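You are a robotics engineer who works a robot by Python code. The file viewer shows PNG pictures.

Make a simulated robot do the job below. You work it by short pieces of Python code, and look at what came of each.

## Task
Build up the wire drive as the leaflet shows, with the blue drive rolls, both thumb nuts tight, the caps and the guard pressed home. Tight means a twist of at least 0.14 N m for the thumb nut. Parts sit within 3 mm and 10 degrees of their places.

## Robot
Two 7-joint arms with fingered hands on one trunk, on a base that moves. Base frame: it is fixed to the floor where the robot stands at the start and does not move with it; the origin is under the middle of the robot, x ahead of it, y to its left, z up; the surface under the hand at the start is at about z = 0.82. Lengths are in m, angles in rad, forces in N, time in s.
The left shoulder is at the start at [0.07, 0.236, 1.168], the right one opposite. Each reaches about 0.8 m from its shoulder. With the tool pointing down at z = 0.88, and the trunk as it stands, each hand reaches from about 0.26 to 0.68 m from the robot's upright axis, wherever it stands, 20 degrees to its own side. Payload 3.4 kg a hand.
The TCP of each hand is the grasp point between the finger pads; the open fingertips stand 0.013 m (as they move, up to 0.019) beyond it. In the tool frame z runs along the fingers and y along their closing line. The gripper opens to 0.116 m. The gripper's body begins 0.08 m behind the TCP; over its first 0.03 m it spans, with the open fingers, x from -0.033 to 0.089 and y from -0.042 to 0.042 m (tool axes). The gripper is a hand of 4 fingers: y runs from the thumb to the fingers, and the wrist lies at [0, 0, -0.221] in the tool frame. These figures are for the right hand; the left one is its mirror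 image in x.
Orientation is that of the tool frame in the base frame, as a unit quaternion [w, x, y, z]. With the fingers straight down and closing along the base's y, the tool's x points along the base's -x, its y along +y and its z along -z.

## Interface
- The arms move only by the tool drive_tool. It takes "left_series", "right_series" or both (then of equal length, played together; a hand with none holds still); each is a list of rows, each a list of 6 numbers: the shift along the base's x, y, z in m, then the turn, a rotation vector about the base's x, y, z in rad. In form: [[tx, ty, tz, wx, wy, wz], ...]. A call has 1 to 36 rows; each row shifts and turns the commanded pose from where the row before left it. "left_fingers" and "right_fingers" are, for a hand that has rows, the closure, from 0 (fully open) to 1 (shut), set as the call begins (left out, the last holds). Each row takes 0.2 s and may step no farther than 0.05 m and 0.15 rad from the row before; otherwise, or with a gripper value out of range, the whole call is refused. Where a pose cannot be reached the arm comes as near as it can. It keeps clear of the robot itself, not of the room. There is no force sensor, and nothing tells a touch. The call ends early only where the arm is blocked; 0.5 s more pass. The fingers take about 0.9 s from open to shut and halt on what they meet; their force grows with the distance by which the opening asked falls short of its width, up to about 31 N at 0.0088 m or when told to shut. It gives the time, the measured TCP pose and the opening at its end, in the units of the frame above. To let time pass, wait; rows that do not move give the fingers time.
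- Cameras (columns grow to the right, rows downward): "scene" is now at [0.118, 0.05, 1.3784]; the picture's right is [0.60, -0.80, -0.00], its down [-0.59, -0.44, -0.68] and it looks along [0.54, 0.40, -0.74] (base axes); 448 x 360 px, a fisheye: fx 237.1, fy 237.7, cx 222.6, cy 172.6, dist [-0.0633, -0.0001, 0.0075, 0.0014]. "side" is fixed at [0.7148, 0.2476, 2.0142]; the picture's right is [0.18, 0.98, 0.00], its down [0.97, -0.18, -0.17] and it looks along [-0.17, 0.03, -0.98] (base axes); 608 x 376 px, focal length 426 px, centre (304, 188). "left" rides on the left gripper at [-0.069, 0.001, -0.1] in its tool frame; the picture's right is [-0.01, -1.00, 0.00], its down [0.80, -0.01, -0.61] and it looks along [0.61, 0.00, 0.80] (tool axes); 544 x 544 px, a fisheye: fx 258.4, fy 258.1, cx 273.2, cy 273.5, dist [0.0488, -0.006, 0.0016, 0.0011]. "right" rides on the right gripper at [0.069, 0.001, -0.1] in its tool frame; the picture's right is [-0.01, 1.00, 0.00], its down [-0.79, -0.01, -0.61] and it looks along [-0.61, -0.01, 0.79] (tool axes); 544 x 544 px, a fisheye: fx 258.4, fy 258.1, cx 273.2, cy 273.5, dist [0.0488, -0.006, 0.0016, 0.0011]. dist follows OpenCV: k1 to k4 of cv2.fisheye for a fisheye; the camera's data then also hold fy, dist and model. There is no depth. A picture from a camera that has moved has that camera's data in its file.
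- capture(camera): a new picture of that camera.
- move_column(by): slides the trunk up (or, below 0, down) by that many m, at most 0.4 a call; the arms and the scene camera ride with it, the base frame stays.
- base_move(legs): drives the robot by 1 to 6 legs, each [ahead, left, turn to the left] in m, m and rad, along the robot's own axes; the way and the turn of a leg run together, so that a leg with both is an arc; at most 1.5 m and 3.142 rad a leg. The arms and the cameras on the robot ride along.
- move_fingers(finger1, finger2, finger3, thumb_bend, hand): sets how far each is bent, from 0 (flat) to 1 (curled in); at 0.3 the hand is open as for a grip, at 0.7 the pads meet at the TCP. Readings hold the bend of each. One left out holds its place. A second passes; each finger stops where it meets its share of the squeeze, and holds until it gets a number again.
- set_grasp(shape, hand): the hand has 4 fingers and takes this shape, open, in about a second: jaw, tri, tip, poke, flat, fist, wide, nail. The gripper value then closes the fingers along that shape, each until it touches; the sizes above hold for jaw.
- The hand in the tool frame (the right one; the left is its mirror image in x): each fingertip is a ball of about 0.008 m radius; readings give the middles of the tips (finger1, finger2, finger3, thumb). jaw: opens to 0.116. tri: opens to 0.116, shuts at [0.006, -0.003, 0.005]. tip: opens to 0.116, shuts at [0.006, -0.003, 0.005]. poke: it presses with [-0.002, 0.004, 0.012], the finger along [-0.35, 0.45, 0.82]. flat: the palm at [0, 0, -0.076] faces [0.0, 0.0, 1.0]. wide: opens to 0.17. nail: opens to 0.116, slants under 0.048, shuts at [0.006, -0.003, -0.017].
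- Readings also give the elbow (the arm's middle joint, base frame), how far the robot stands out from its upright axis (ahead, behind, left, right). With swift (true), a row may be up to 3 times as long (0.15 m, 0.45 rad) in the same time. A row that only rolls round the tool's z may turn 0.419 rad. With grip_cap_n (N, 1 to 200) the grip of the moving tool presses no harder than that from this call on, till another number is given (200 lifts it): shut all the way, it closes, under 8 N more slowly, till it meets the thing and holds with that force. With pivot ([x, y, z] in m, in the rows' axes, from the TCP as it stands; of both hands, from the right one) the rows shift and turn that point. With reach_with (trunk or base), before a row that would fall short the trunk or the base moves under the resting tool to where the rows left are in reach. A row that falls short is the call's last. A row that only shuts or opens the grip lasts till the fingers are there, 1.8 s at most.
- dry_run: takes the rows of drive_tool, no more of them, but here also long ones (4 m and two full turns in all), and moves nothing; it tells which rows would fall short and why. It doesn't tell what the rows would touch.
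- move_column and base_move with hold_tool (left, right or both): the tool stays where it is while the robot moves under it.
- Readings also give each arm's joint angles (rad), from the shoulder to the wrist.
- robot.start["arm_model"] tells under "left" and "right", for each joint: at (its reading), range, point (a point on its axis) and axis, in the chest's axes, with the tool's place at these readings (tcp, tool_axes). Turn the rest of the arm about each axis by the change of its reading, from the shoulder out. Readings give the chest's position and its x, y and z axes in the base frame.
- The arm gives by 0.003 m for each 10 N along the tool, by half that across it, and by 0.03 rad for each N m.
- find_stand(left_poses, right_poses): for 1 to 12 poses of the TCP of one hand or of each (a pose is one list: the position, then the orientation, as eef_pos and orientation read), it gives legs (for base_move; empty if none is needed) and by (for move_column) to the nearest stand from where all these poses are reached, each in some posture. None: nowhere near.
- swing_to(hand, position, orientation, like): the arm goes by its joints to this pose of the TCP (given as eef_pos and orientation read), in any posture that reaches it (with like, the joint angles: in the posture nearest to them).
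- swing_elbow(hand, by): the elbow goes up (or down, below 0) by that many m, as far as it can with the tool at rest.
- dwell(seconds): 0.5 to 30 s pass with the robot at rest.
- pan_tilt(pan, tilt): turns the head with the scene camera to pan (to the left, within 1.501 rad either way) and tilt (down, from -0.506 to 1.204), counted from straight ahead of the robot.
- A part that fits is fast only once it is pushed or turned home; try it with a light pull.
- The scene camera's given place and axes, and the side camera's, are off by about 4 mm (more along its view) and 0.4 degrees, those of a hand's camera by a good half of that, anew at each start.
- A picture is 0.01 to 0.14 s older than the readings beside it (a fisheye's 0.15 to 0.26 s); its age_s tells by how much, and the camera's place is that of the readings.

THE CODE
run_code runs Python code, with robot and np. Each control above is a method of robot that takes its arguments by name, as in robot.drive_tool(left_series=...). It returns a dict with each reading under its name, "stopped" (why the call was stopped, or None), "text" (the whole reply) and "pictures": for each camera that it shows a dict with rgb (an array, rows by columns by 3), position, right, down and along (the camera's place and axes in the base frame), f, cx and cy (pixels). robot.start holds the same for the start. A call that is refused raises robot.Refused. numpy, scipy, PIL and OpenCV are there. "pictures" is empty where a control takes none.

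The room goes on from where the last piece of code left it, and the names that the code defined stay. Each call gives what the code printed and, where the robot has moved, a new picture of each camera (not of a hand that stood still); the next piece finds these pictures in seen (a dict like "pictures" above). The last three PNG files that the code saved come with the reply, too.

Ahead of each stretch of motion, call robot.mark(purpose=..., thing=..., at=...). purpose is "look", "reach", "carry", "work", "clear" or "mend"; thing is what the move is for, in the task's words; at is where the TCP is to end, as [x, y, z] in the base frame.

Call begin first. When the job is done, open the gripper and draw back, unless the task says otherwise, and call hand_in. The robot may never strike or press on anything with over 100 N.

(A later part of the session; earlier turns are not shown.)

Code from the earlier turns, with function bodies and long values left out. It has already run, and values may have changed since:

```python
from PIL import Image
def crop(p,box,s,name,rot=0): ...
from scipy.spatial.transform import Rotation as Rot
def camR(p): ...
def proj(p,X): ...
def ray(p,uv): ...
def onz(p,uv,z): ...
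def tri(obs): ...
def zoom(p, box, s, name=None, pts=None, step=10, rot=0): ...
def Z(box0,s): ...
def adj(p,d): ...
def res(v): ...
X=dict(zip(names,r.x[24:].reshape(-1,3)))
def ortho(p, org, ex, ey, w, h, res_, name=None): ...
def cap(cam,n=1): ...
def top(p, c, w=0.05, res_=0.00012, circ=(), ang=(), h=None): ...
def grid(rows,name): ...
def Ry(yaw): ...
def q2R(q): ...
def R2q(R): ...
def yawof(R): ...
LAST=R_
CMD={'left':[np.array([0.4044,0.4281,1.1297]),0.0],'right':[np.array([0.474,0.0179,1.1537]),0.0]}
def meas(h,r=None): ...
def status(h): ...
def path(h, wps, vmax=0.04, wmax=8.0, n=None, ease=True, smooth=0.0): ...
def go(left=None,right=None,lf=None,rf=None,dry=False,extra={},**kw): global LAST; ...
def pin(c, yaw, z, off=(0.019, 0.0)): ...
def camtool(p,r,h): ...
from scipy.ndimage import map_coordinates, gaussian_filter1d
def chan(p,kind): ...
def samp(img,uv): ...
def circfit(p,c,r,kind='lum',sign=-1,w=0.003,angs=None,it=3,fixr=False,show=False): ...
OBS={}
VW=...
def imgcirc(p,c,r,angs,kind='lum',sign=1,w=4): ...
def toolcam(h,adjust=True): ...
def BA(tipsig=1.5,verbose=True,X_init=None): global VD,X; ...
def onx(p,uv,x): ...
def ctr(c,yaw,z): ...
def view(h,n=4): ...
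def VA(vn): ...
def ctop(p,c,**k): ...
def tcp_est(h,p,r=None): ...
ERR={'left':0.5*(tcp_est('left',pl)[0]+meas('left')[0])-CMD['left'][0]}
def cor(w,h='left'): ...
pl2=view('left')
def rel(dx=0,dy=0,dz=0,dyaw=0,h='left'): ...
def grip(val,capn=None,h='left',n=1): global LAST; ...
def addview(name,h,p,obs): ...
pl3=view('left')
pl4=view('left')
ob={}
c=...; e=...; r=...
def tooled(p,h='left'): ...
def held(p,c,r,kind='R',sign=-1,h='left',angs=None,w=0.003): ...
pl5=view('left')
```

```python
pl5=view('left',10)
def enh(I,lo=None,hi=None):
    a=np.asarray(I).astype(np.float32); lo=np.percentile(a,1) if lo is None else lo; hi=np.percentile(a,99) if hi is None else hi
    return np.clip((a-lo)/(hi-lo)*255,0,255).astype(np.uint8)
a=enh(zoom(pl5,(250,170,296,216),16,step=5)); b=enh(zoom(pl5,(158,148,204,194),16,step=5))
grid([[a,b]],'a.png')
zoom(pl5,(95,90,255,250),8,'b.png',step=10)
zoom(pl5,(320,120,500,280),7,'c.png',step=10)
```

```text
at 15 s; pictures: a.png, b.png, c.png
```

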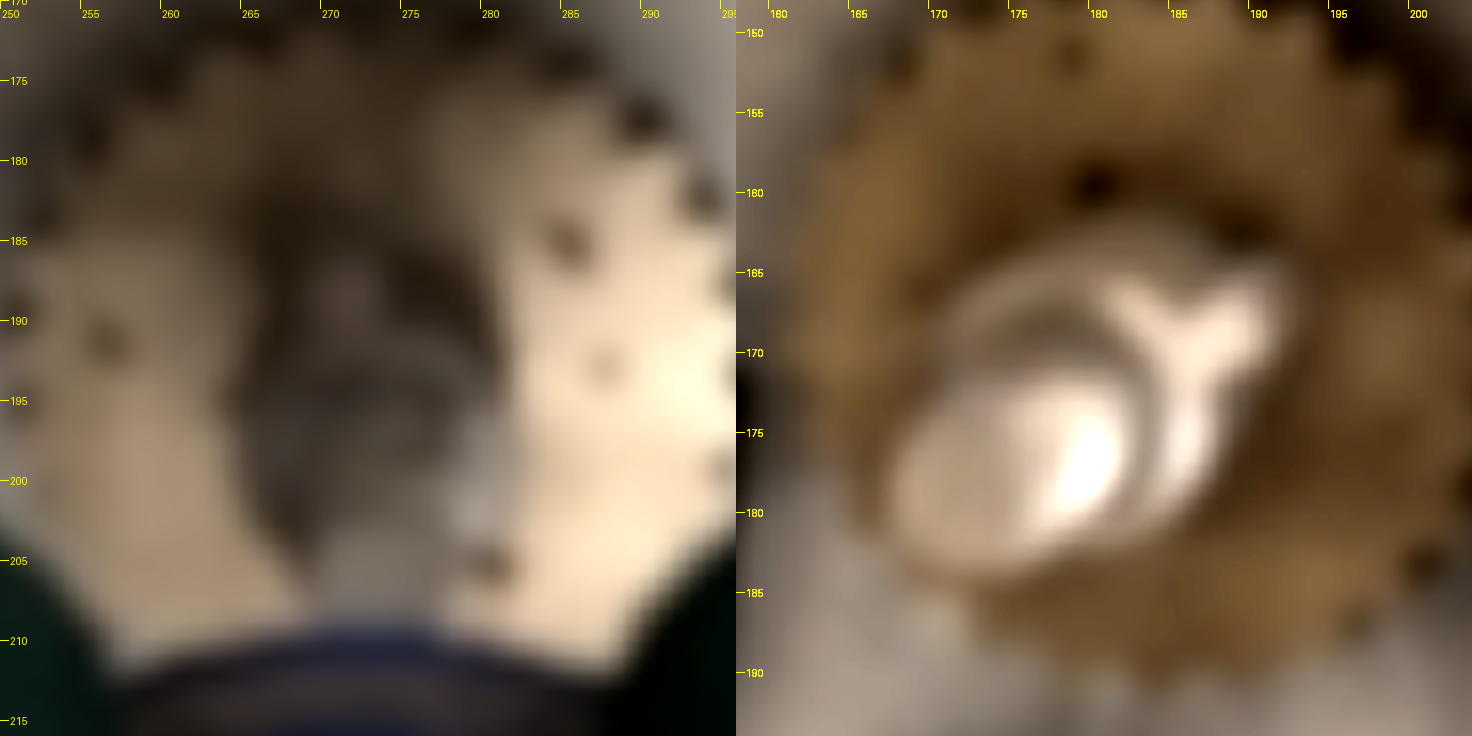

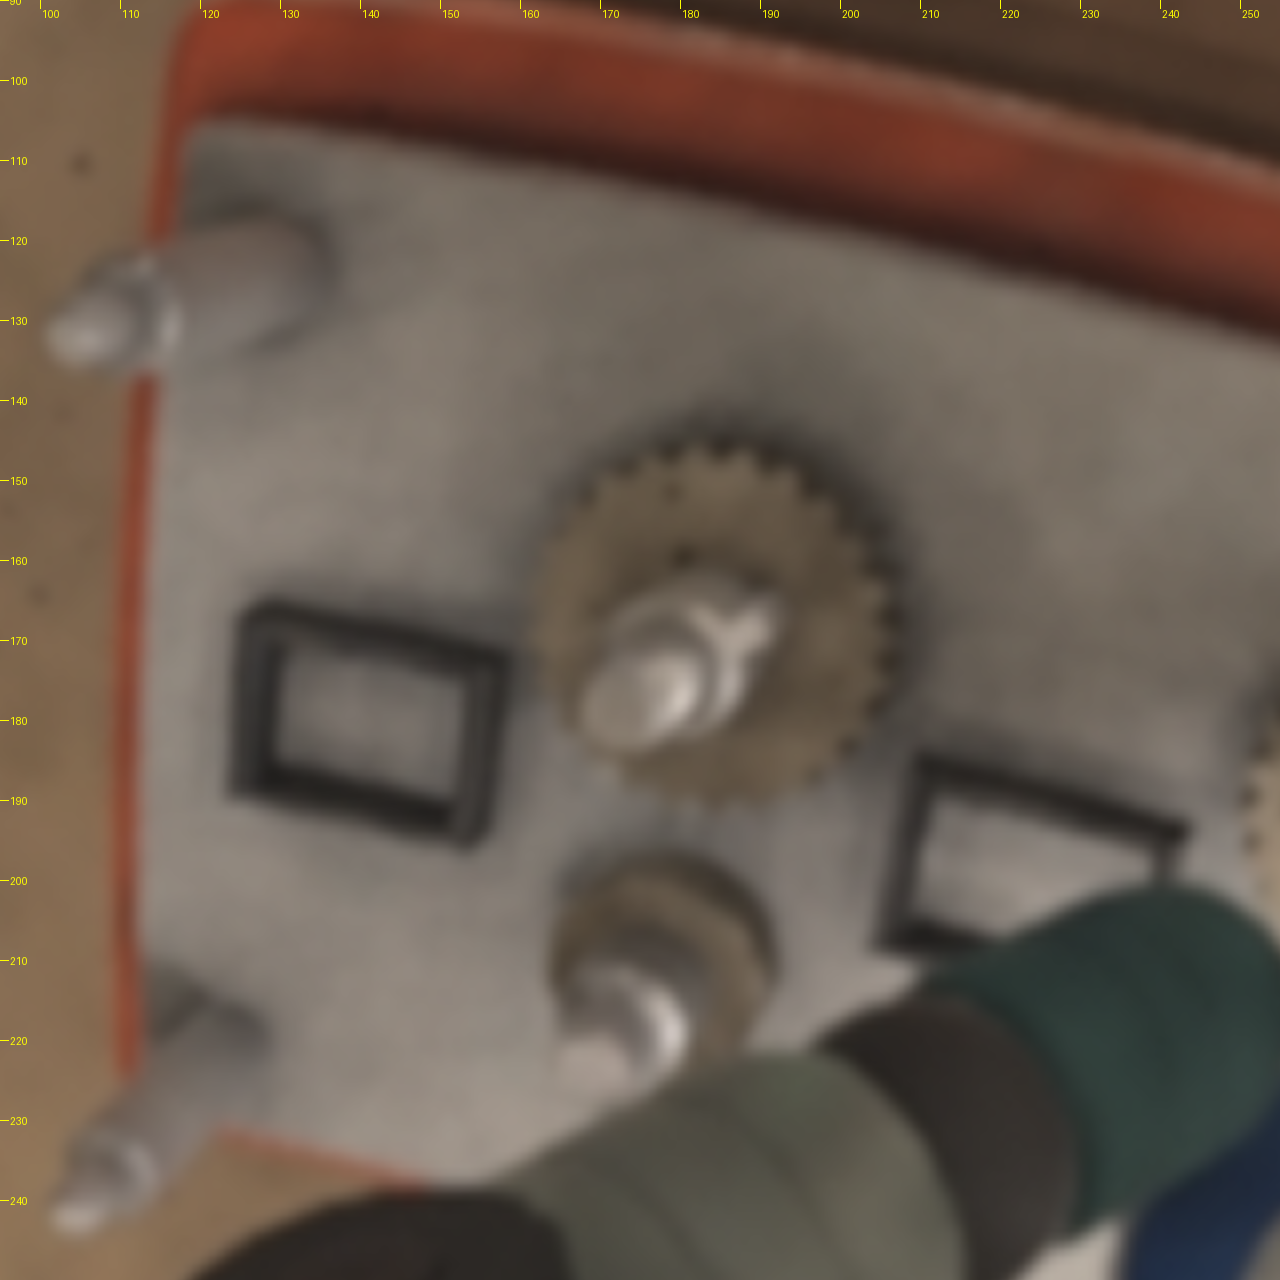

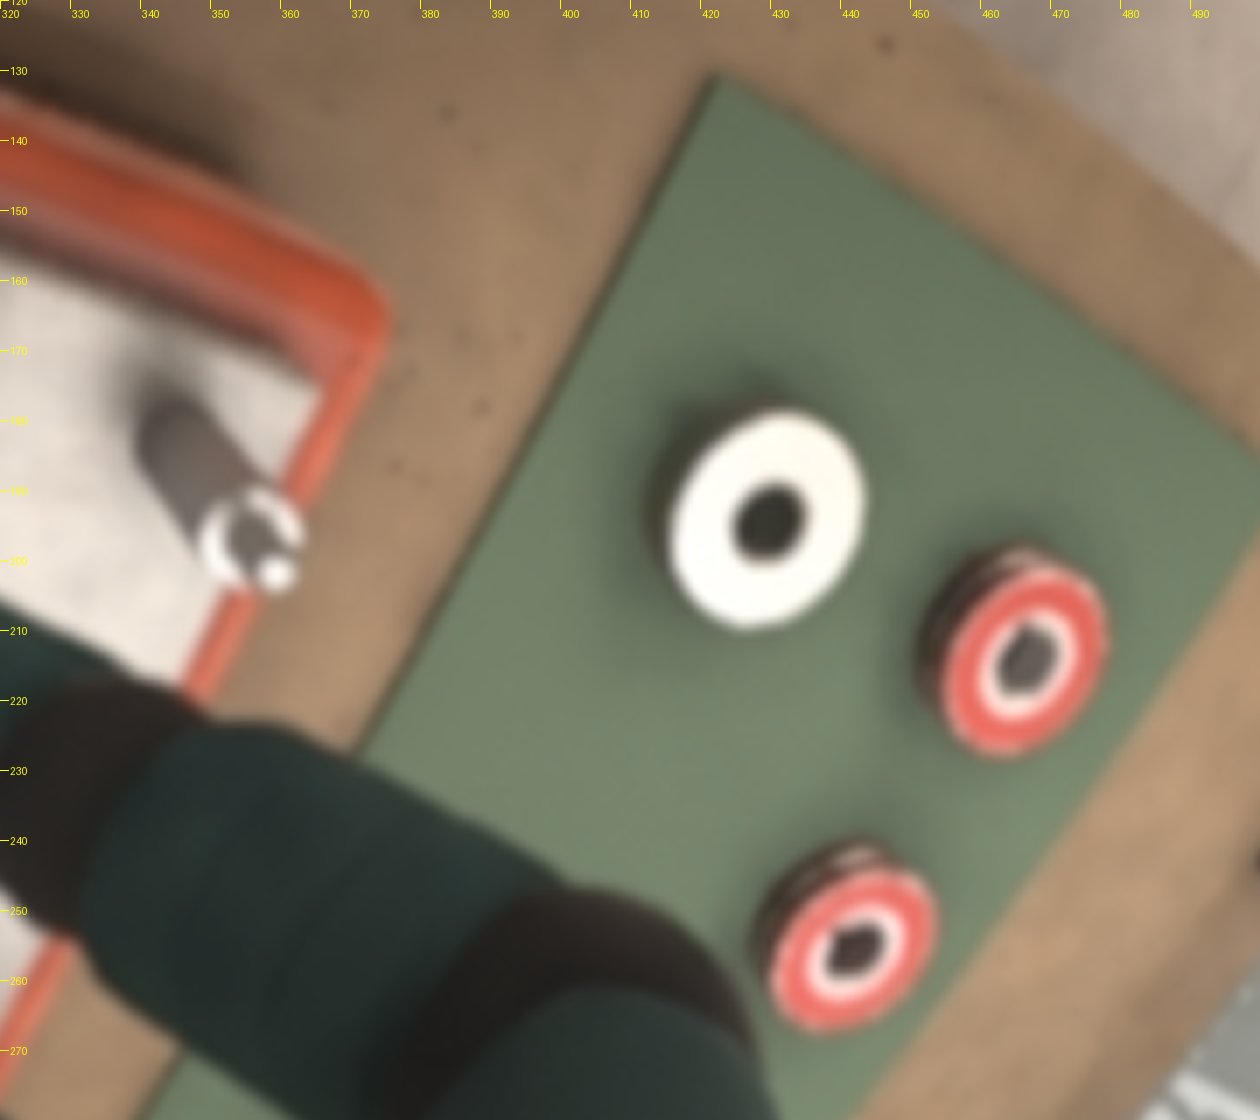

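```python
b1=Z((95,90),8); c1=Z((320,120),7)
ob=dict(S2=(172.5,178.5),postFR=b1(80,338),postBR=b1(75,1217),postFL=c1(276,571),P2=b1(592,1068),G3=b1(365,728.5),plFR=b1(185,122),plFL=c1(322,384),mat1=c1(718,68))
c,r,e=circfit(pl5,onz(pl5,c1(768,521),0.8341),0.0183,'lum',-1); ob['W1']=proj(pl5,c); print(c,r)
for n,uv in (('R1',c1(1027,661)),('R2',c1(856,950))):
    c,r,e=circfit(pl5,onz(pl5,uv,0.8341),0.0107,'B',-1); ob[n]=proj(pl5,c); print(c,r)
addview('l5','left',pl5,ob)
for vn in ('l0','r0','sd'):
    for n in ('R1','R2'):
        if n in OBS[vn]:
            pp=VA(vn); c,r,e=circfit(pp,X[n],0.011,'B',-1); print(vn,n,proj(pp,c)-OBS[vn][n]); OBS[vn][n]=proj(pp,c)
ns=BA(2.0)
for n in ns: print(n,X[n])
p5=VA('l5')
for z in (0.9005,0.9125): print(z,onz(p5,(189.5,167.5),z),onz(p5,(271.5,188.5),z))
grid([[enh(top(p5,np.r_[X[n][:2],z],circ=(0.004,0.006,0.018),w=0.04,res_=0.00008)) for z in (0.9005,0.906,0.9115)] for n in ('S1','S2')],'a.png')
```

```text
[0.2998 0.2917 0.8341] 0.018560020641967767
[0.2693 0.3537 0.8341] 0.011498510775203126
[0.3267 0.3864 0.8341] 0.011364132074604766
l0 R1 [0.2045 0.4238]
l0 R2 [0.064  0.2793]
r0 R1 [0.2192 0.2698]
r0 R2 [0.2844 0.1733]
sd R1 [-0.0895  0.0381]
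r0 rms 0.21 max 0.63 [ 0.1 -0.1 -0.1  0.   0.2 -0.1]
l0 rms 0.27 max 1.38 [ 0.1  0.2 -0.2 -0.3  0.5 -0.1]
sc0 rms 0.20 max 0.48 [-0.  -0.   0.1  0.1  0.1  0.2]
sd rms 0.25 max 0.97 [ 0.   0.   0.  -0.   0.1  0.1]
l1 rms 0.11 max 0.31 [-0.6 -0.4  0.2  0.2  0.1 -0.5]
l2 rms 0.04 max 0.06 [-0.1  0.3  0.  -0.2 -0.  -0.1]
l4 rms 0.07 max 0.11 [ 0.6 -0.1 -0.   0.1  0.3  0.1]
l5 rms 0.18 max 0.40 [-0.4 -0.   0.  -0.1 -0.6  0.4]
tip [ 0.5 -0.7]
tip [2.7 0.2]
tip [-0.4  0.9]
tip [0.6 0.5]
left [-0.5  1.9  0.5 -2.5  4.5 -0.5]
right [ 5.8 -1.  -1.8  0.2  1.5 -0.4]
scene [-4.1 -4.  11.4  1.8  2.7 11.5]
side [ 2.6  0.9  1.8 -0.5  1.7  2.3]
G1 [0.4133 0.1895 0.8978]
G2 [0.4435 0.1237 0.8982]
G3 [0.4738 0.059  0.8983]
S1 [0.4114 0.1493 0.9248]
S2 [0.442  0.0835 0.9242]
P1 [0.4451 0.1647 0.9211]
P2 [0.4755 0.0996 0.9217]
postFL [0.3668 0.1856 0.9332]
postBL [0.4473 0.2226 0.9325]
postFR [0.4401 0.0269 0.9322]
postBR [0.5206 0.0631 0.9319]
plFL [0.3498 0.1925 0.8931]
plBR [0.5362 0.0547 0.8944]
plFR [0.4338 0.0091 0.8953]
W1 [0.3009 0.2906 0.8346]
W2 [0.412  0.3358 0.8346]
B1 [0.3545 0.3274 0.8346]
B2 [0.3966 0.3954 0.8345]
R1 [0.2707 0.3523 0.8344]
R2 [0.3279 0.385  0.8345]
mat1 [0.2639 0.2284 0.8217]
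mat2 [0.4811 0.329  0.8224]
mat3 [0.4138 0.4731 0.822 ]
nut1 [0.5266 0.4425 0.8405]
cap1 [0.5984 0.5065 0.8274]
plBL [0.4523 0.2401 0.8937]
mat4 [0.1974 0.3733 0.8228]
0.9005 [0.4377 0.0866 0.9005] [0.4096 0.145  0.9005]
0.9125 [0.4328 0.0875 0.9125] [0.4065 0.1422 0.9125]
at 15 s; pictures: a.png
```

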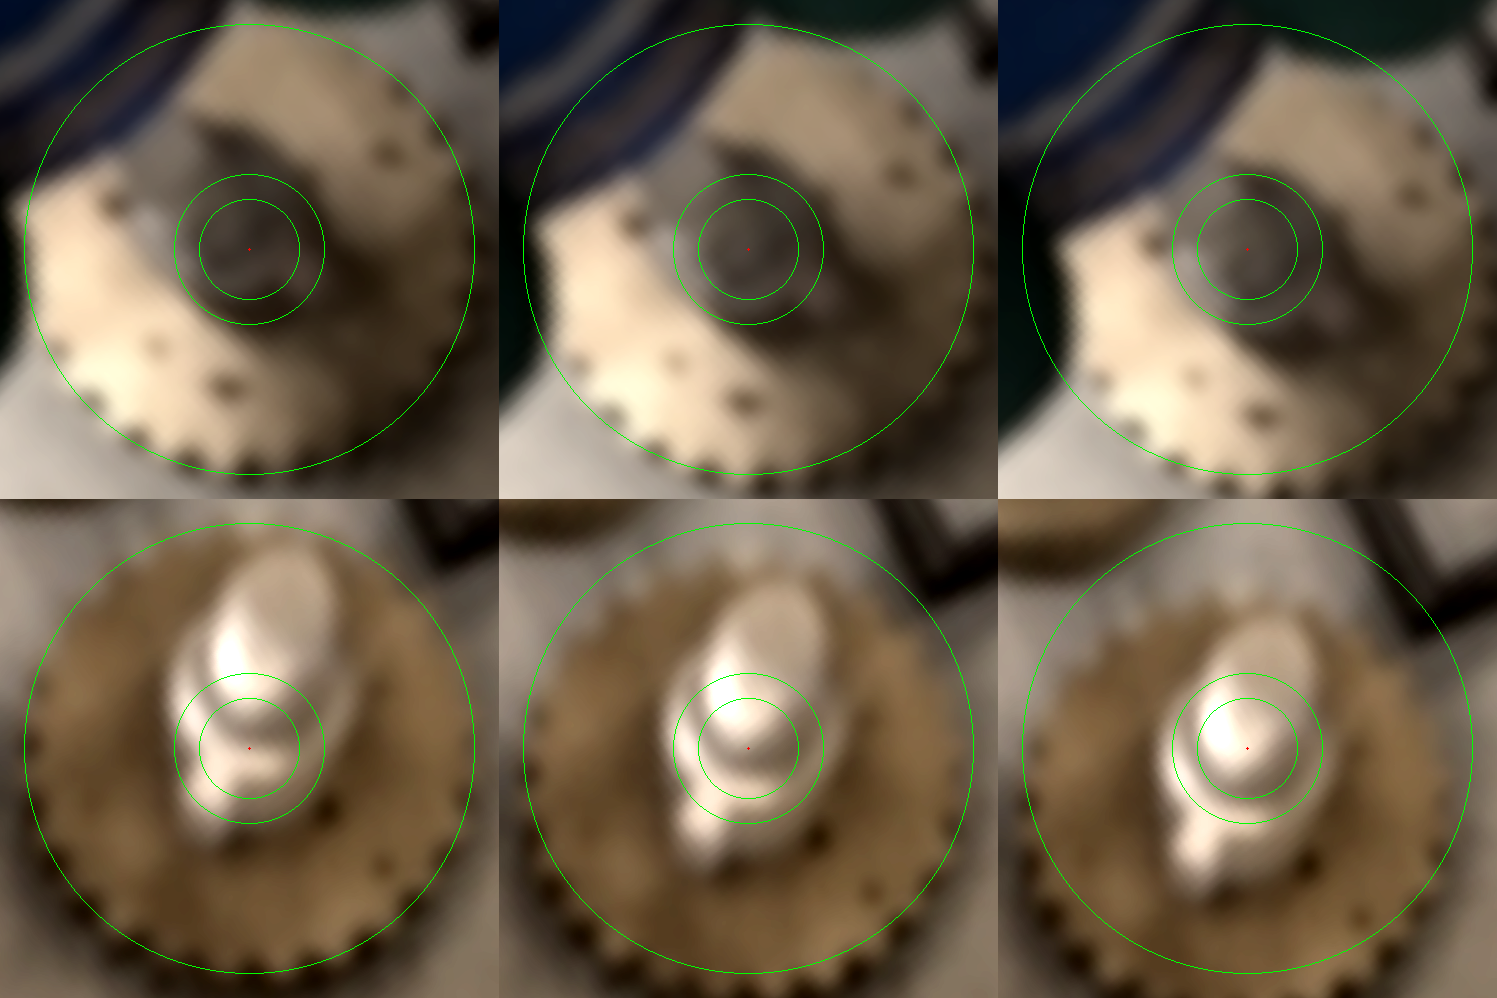

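```python
def keyway(p,c,h='left',r=0.0085,show=None):
    # direction (deg, in the plane's own axes) of the dark notch in the hub
    a=np.arange(0,360,1.); d=np.stack([np.cos(np.radians(a)),np.sin(np.radians(a)),0*a],1)
    g=samp(chan(p,'lum'),proj(p,np.asarray(c)+r*d)); from scipy.ndimage import median_filter
    g=np.abs(g-median_filter(g,81,mode='wrap')); g=gaussian_filter1d(g,4,mode='wrap'); j=g.argmax()
    idx=(j+np.arange(-25,26)); w=np.maximum(g[idx%360]-0.3*g[j],0); return (idx*w).sum()/w.sum()
hc,e=held(pl5,[0,0,0.002],0.01065); print(hc)
for p in (pl4,pl5):
    h_,e=held(p,[0,0,0.002],0.01065); k=keyway(tooled(p),h_); print(h_,k,'offset from yaw',180-k)
print(keyway(VA('l1'),X['B2']),keyway(VA('l1'),X['B1']))
for n in ('S1','S2'):
    for z in (0.897,0.899):
        print(n,circfit(p5,np.r_[X[n][:2],z],0.0172,'R-B',-1,w=0.002,angs=np.arange(110,330,2) if n=='S1' else None))
for n in ('S1','S2'): print(n,circfit(VA('r0'),np.r_[X[n][:2],0.8985],0.0175,'lum',-1,w=0.002))
def truetcp(p,h='left'):
    # TCP implied by the (calibrated) camera pose
    tc=toolcam(h); R=Rot.from_matrix(camR(p)@camR(tc).T); return np.asarray(p['position'])-R.apply(tc['position']),R
print(truetcp(p5)[0],truetcp(pl5)[0],CMD['left'])
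```

```text
[-0.0001  0.0008  0.0014]
[-0.0005  0.0006  0.001 ] 192.74286894226134 offset from yaw -12.742868942261339
[-0.0001  0.0008  0.0014] 191.7042114073991 offset from yaw -11.7042114073991
55.66106561173304 345.5967571880381
S1 (array([0.4125, 0.1502, 0.897 ]), np.float64(0.01814035447563926), np.float64(0.2089596068990847))
S1 (array([0.412 , 0.1497, 0.899 ]), np.float64(0.01793907217795316), np.float64(0.21219837060367125))
S2 (array([0.4435, 0.0831, 0.897 ]), np.float64(0.01816349437958809), np.float64(0.22417423702914344))
S2 (array([0.4427, 0.0833, 0.899 ]), np.float64(0.017982136345612944), np.float64(0.2217541632290928))
S1 (array([0.4115, 0.1508, 0.8985]), np.float64(0.01775689927058854), np.float64(0.3146726463489381))
S2 (array([0.4422, 0.0846, 0.8985]), np.float64(0.017644736616298503), np.float64(0.2362295138336138))
[0.4099 0.1477 0.9915] [0.4092 0.1485 0.9914] [array([0.4116, 0.1476, 0.99  ]), -138.0]
at 15 s; pictures: none, as the robot has not moved
```

```python
ERR['left']=np.array([-0.0015,0.0002,0.0015])
go(left=[cor((0.4111,0.1500,0.955,-118)),cor((0.4111,0.1500,0.9425,-115))],vmax=0.012,wmax=6,smooth=0.6)
p6=view('left',6); t,R=truetcp(p6); hc,e=held(p6,[0,0,0.002],0.01065); print(t,hc,'roll',t+R.apply(hc),180-keyway(tooled(p6),hc))
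print('gear2',circfit(p6,np.r_[X['S2'][:2],0.8995],0.0178,'R-B',-1,w=0.002))
zoom(p6,(100,100,440,330),4.4,'a.png',pts=proj(p6,np.array([X[n] for n in ('S1','S2','P1','P2','G1','G2','G3','postFL','postFR','postBL','postBR')])))
```

```text
left t 16.8 pos [0.4112 0.1493 0.943 ] err mm [-1.4 -0.5  2. ] yaw -114.9 (cmd -115.0) tilt [-0.1 -0.5] w 0.015 stopped None
   tips [[-0.0189, 0.015, 0.0036], [0.0188, 0.013, 0.0028], [0.0187, -0.0131, 0.0042], [-0.0186, -0.0133, 0.0034]] bend [0.66, 0.67, 0.67, 0.65] q [-0.915, 2.484, 0.836, 2.054, -1.216, 1.098, -2.457] chest z 1.1685
[0.411  0.1493 0.943 ] [-0.0009  0.0003  0.0005] roll [0.411  0.1483 0.9424] -8.604804799955104
gear2 (array([0.4428, 0.0838, 0.8995]), np.float64(0.018396127696254785), np.float64(0.3221292210301534))
at 17 s; pictures: scene, left, side, a.png
```

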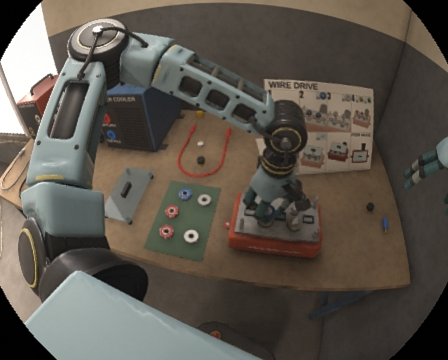

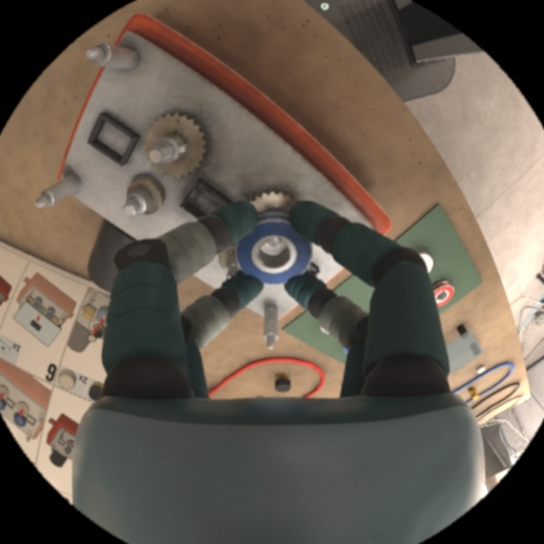

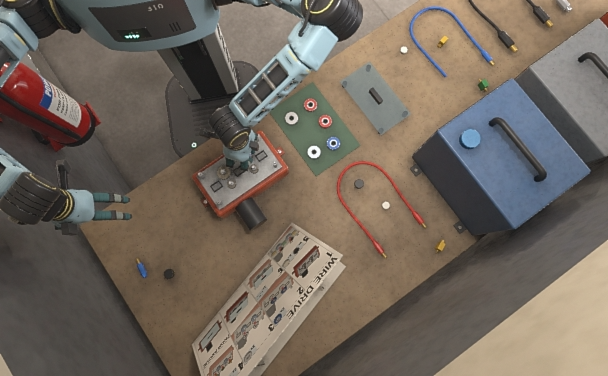

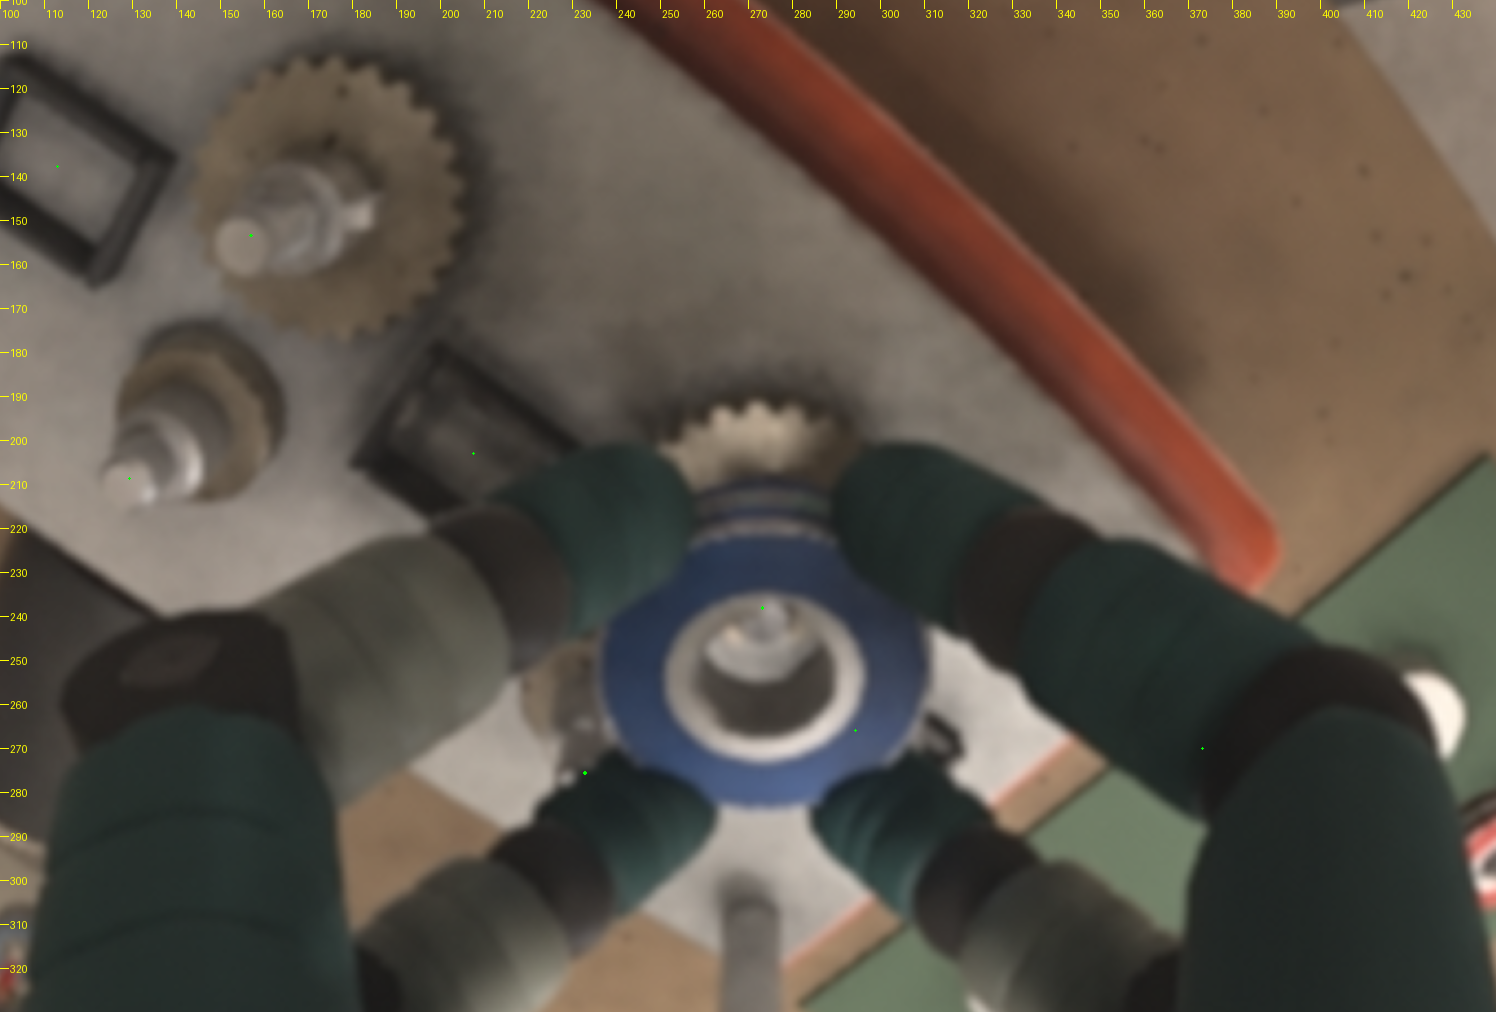

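```python
zoom(p6,(75,30,235,230),7,'a.png')
zoom(p6,(25,160,105,220),10,'b.png',step=5)
grid([[enh(zoom(p6,(245,185,301,280),10,step=5)),enh(zoom(p6,(245,290,301,385),10,step=5))]],'c.png')
```

```text
at 17 s; pictures: a.png, b.png, c.png
```

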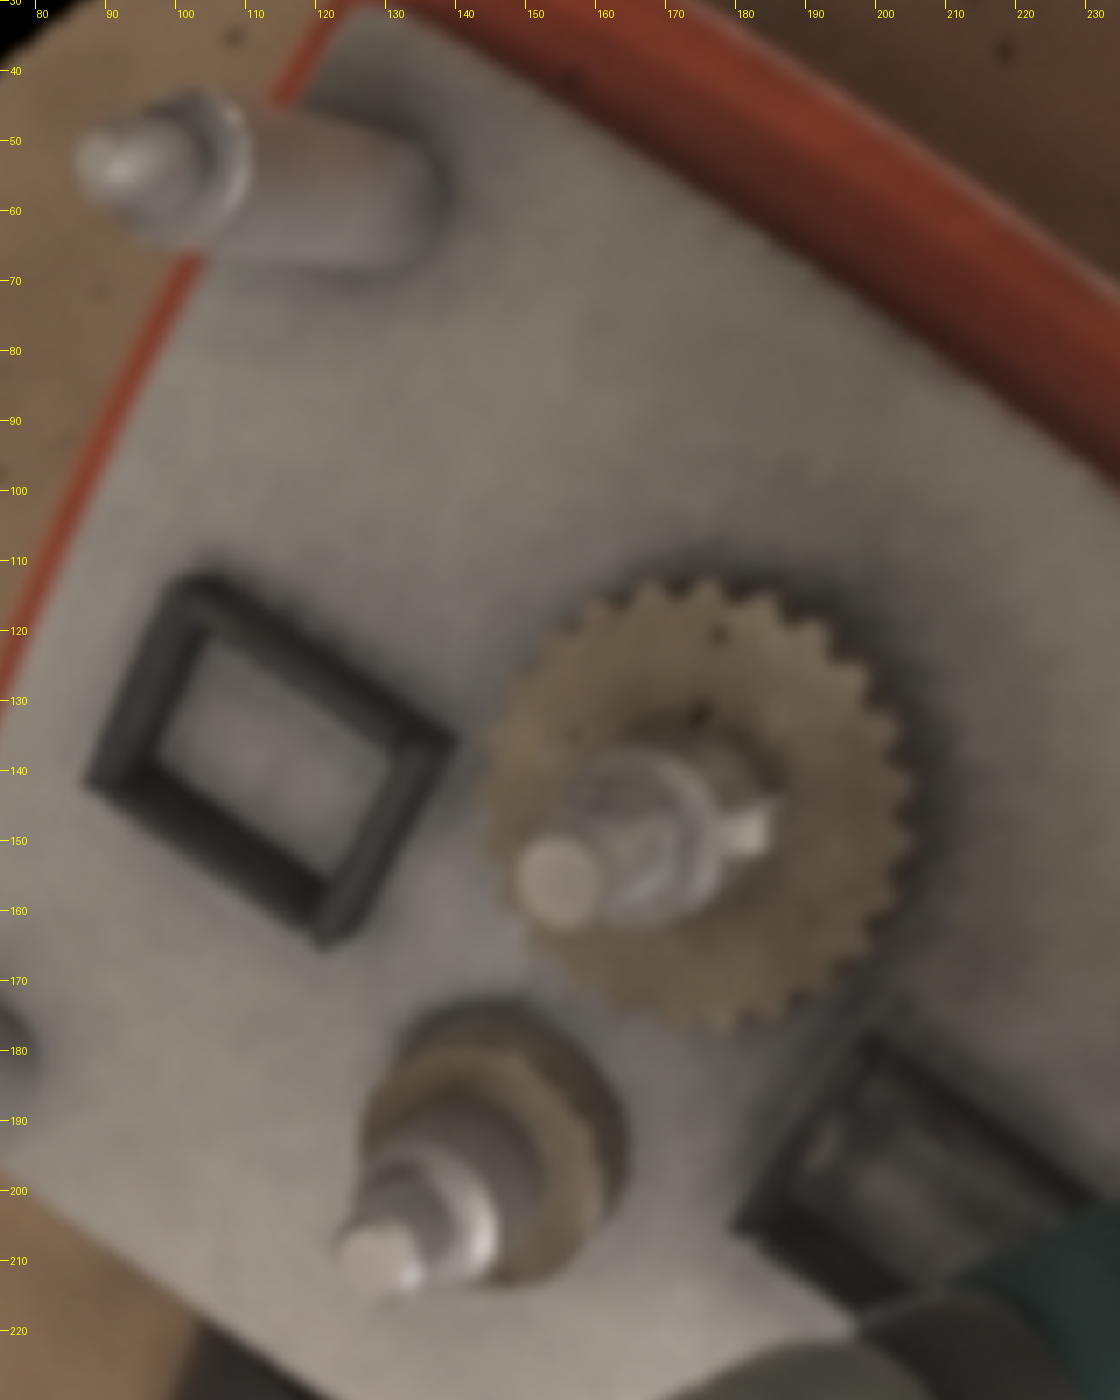

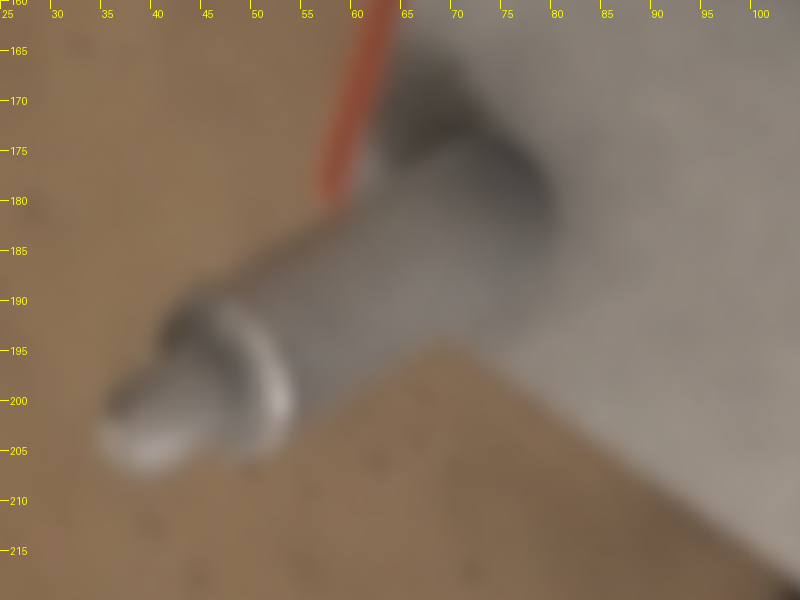

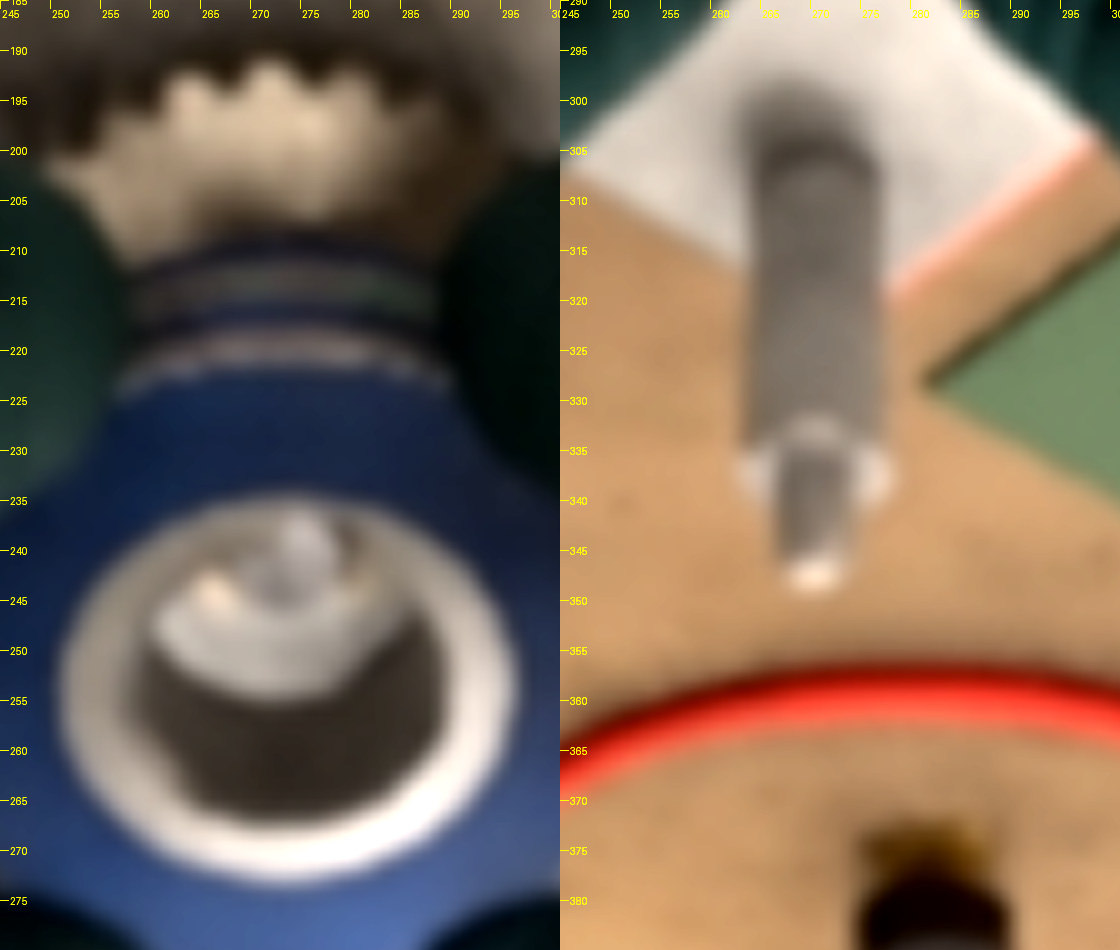

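```python
a1=Z((75,30),7)
ob=dict(S2=a1(556,882),P2=a1(375,1258),postFR=a1(98,163),postBR=(38,204),postBL=(270.0,347.7),G3=a1(260.5,765),mat2=(281.2,328.3),mat1=(438.2,203.4),S1=(272.5,241.3))
addview('l6','left',p6,ob)
for vn in ('l0','sc0'):
    for n in ('S1','S2','postFL','postFR','postBL','postBR'): OBS[vn].pop(n,None)
ns=BA(2.0)
for n in ns[:16]: print(n,X[n])
p6=VA('l6'); t,R=truetcp(p6); hc,e=held(p6,[0,0,0.002],0.01065); print(t,hc,'roll',t+R.apply(hc))
print('gear2',circfit(p6,np.r_[X['S2'][:2],0.8995],0.0178,'R-B',-1,w=0.002))
print('key2',[ (z,onz(p6,a1(745,833),z)-X['S2']) for z in (0.905,0.907,0.909)])
grid([[enh(top(p6,np.r_[X[n][:2],z],circ=(0.004,0.006,0.018),w=0.04,res_=0.0001)) for z in (0.8995,0.906,0.9115,X[n][2])] for n in ('S2','P2')],'a.png')
```

```text
r0 rms 0.20 max 0.62 [ 0.1 -0.  -0.1  0.1  0.1 -0.2]
l0 rms 0.18 max 0.53 [ 0.2  0.1 -0.2 -0.1  0.5  0.1]
sc0 rms 0.21 max 0.50 [-0.  -0.   0.1  0.   0.1  0.2]
sd rms 0.24 max 0.87 [ 0.   0.   0.  -0.   0.1  0.1]
l1 rms 0.10 max 0.29 [-0.6 -0.4  0.2  0.2  0.1 -0.5]
l2 rms 0.04 max 0.06 [-0.1  0.3  0.  -0.2 -0.1 -0.1]
l4 rms 0.07 max 0.11 [ 0.5 -0.1 -0.   0.   0.2  0.1]
l5 rms 0.32 max 0.99 [-0.6  0.4 -0.2 -0.  -0.1  0.1]
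l6 rms 0.14 max 0.37 [ 0.1 -0.6  0.3 -0.2 -0.4  0.2]
tip [ 0.4 -0.7]
tip [2.6 0.2]
tip [-0.5  0.9]
tip [0.5 0.6]
left [-0.5  1.8  0.5 -3.1  4.3 -0.6]
right [ 6.6 -0.6 -1.6  0.9  0.8 -1.1]
scene [-3.6 -5.4 11.7  0.   2.1 11.6]
side [ 2.1  0.5  2.3 -0.7  2.1  2.6]
G1 [0.4134 0.1897 0.8981]
G2 [0.4436 0.124  0.8985]
G3 [0.4739 0.0593 0.8988]
S1 [0.4117 0.1492 0.9269]
S2 [0.442  0.0837 0.9265]
P1 [0.4452 0.1649 0.9213]
P2 [0.4756 0.0995 0.9219]
postFL [0.367  0.1856 0.9337]
postBL [0.447  0.2224 0.9338]
postFR [0.4399 0.0273 0.9346]
postBR [0.5206 0.0633 0.9326]
plFL [0.35   0.1926 0.8934]
plBR [0.5362 0.055  0.8947]
plFR [0.434  0.0094 0.8962]
W1 [0.3011 0.2907 0.8348]
W2 [0.412  0.3358 0.8347]
[0.4108 0.1491 0.9424] [-0.0009  0.0003  0.0006] roll [0.4107 0.1481 0.9419]
gear2 (array([0.4424, 0.0837, 0.8995]), np.float64(0.018319963736263167), np.float64(0.2766420815676247))
key2 [(0.905, array([-0.0049,  0.0039, -0.0215])), (0.907, array([-0.0057,  0.004 , -0.0195])), (0.909, array([-0.0064,  0.004 , -0.0175]))]
at 17 s; pictures: a.png
```

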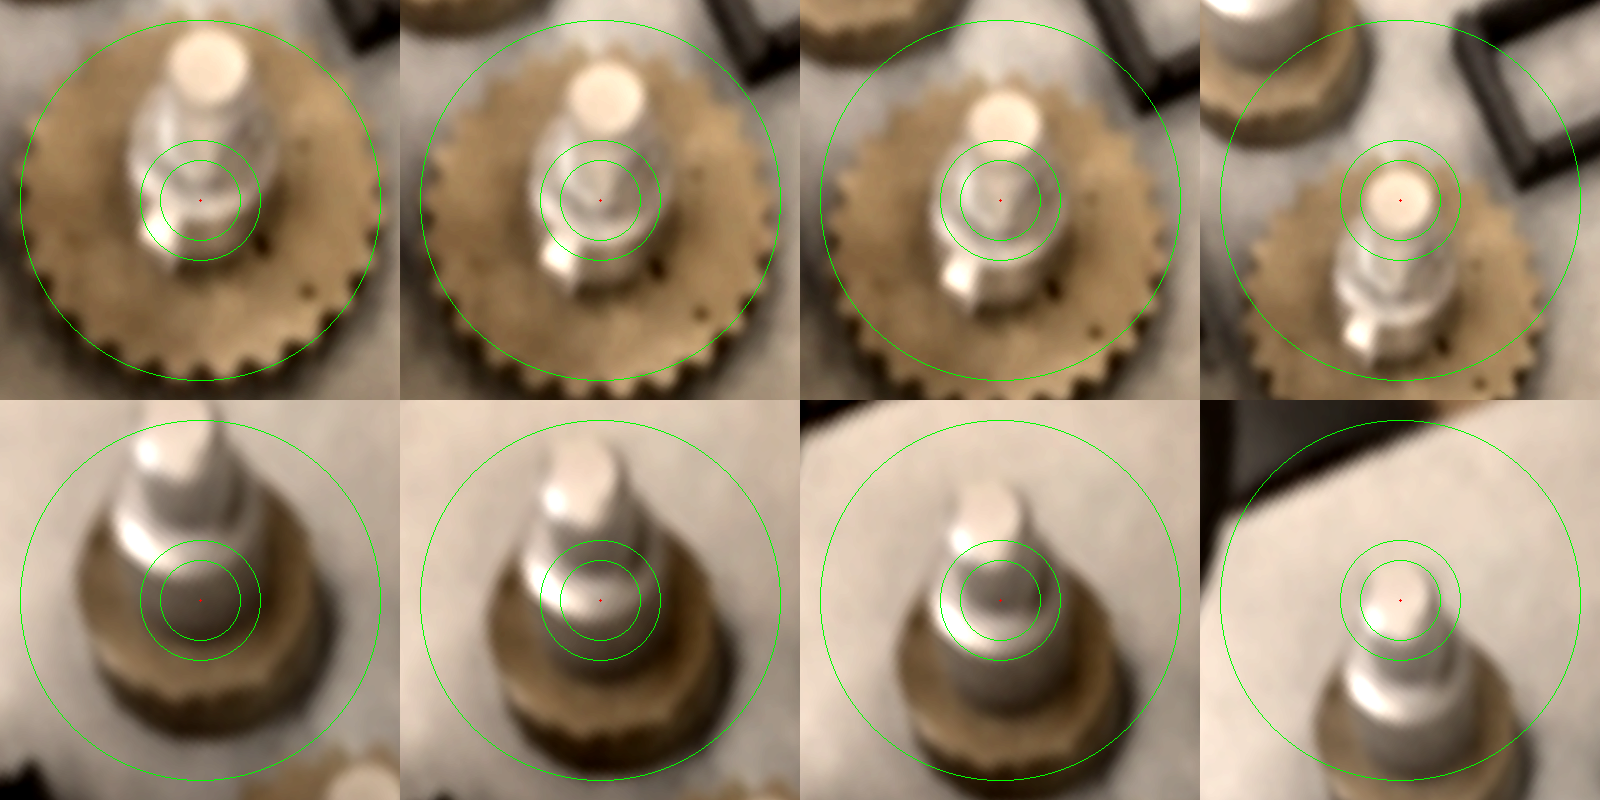

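```python
go(left=[rel(0.0008,0.0009,-0.003),rel(0.0008,0.0009,-0.0150)],vmax=0.005)
p7=view('left',6); t,R=truetcp(p7); hc,e=held(p7,[0,0,0.002],0.01065); print(t,hc,'roll',t+R.apply(hc),180-keyway(tooled(p7),hc))
zoom(p7,(225,190,321,295),10,'a.png',step=5,pts=proj(p7,X['S1']))
Image.fromarray(enh(top(p7,np.r_[X['S1'][:2],(t+R.apply(hc))[2]],circ=(0.0033,0.0075,0.01065),w=0.04,res_=0.00005,ang=(233,)))).save('b.png')
```

```text
left t 18.7 pos [0.4124 0.1498 0.9286] err mm [-1.  -0.9  2.6] yaw -114.9 (cmd -115.0) tilt [-0.1 -0.5] w 0.016 stopped None
   tips [[-0.0189, 0.015, 0.0036], [0.0188, 0.013, 0.0028], [0.0187, -0.0131, 0.0042], [-0.0186, -0.0133, 0.0034]] bend [0.65, 0.67, 0.67, 0.65] q [-0.953, 2.485, 0.827, 2.049, -1.255, 1.075, -2.445] chest z 1.1682
[0.4106 0.1506 0.9263] [-0.0008  0.0005  0.0005] roll [0.4107 0.1496 0.9258] -12.003259503598855
at 19 s; pictures: scene, left, side, a.png, b.png
```

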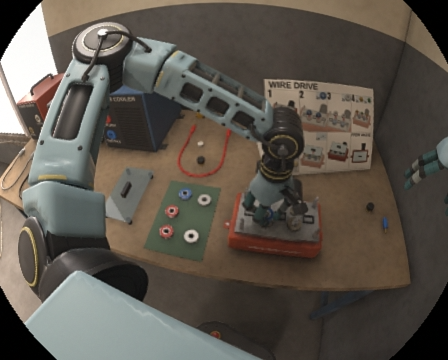

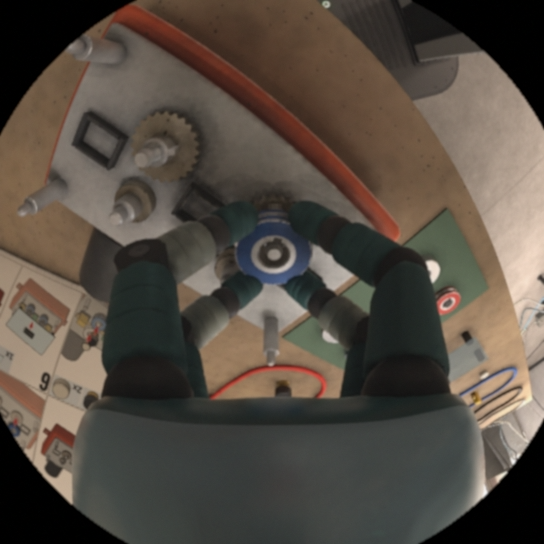

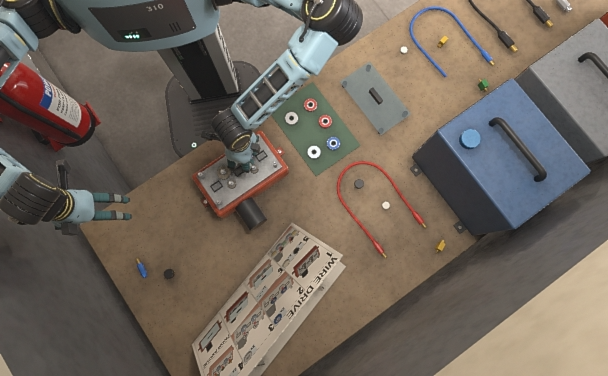

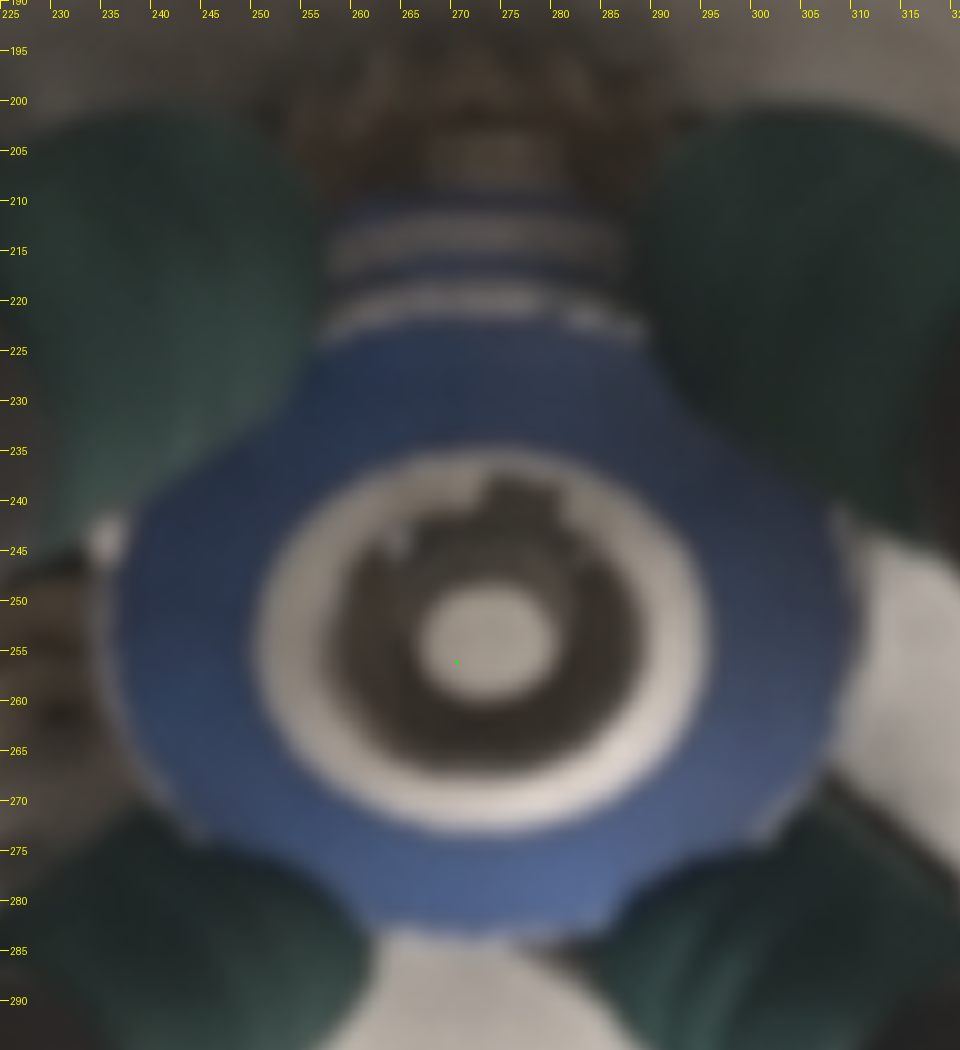

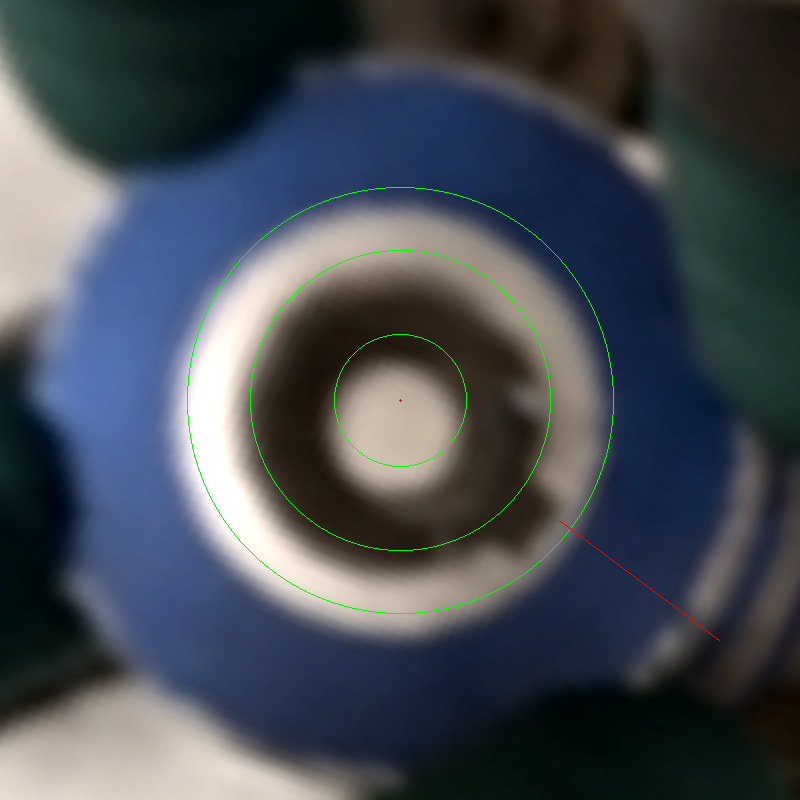

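```python
def check(r=0.01065,kind='R',n=4,guess=(0,0,0.002),box=(225,190,321,300)):
    p=view('left',n); t,R=truetcp(p); hc,e=held(p,guess,r,kind); print('tcp',t,'held',hc,'->',t+R.apply(hc),'e %.3f'%e)
    zoom(p,box,9,'a.png',step=5); return p,t,R,hc
go(left=[rel(-0.0002,0,-0.010)],vmax=0.003)
p8,t,R,hc=check()
```

```text
left t 20.6 pos [0.4114 0.1498 0.9178] err mm [-1.8 -0.9  1.8] yaw -115.1 (cmd -115.0) tilt [-0.  -0.4] w 0.0166 stopped None
   tips [[-0.0189, 0.015, 0.0036], [0.0188, 0.013, 0.0028], [0.0187, -0.0131, 0.0042], [-0.0186, -0.0133, 0.0034]] bend [0.66, 0.67, 0.67, 0.65] q [-0.972, 2.499, 0.815, 2.047, -1.274, 1.052, -2.435] chest z 1.1682
tcp [0.4104 0.1504 0.9182] held [-0.0009  0.0004  0.0004] -> [0.4104 0.1494 0.9178] e 0.047
at 21 s; pictures: scene, left, side, a.png
```

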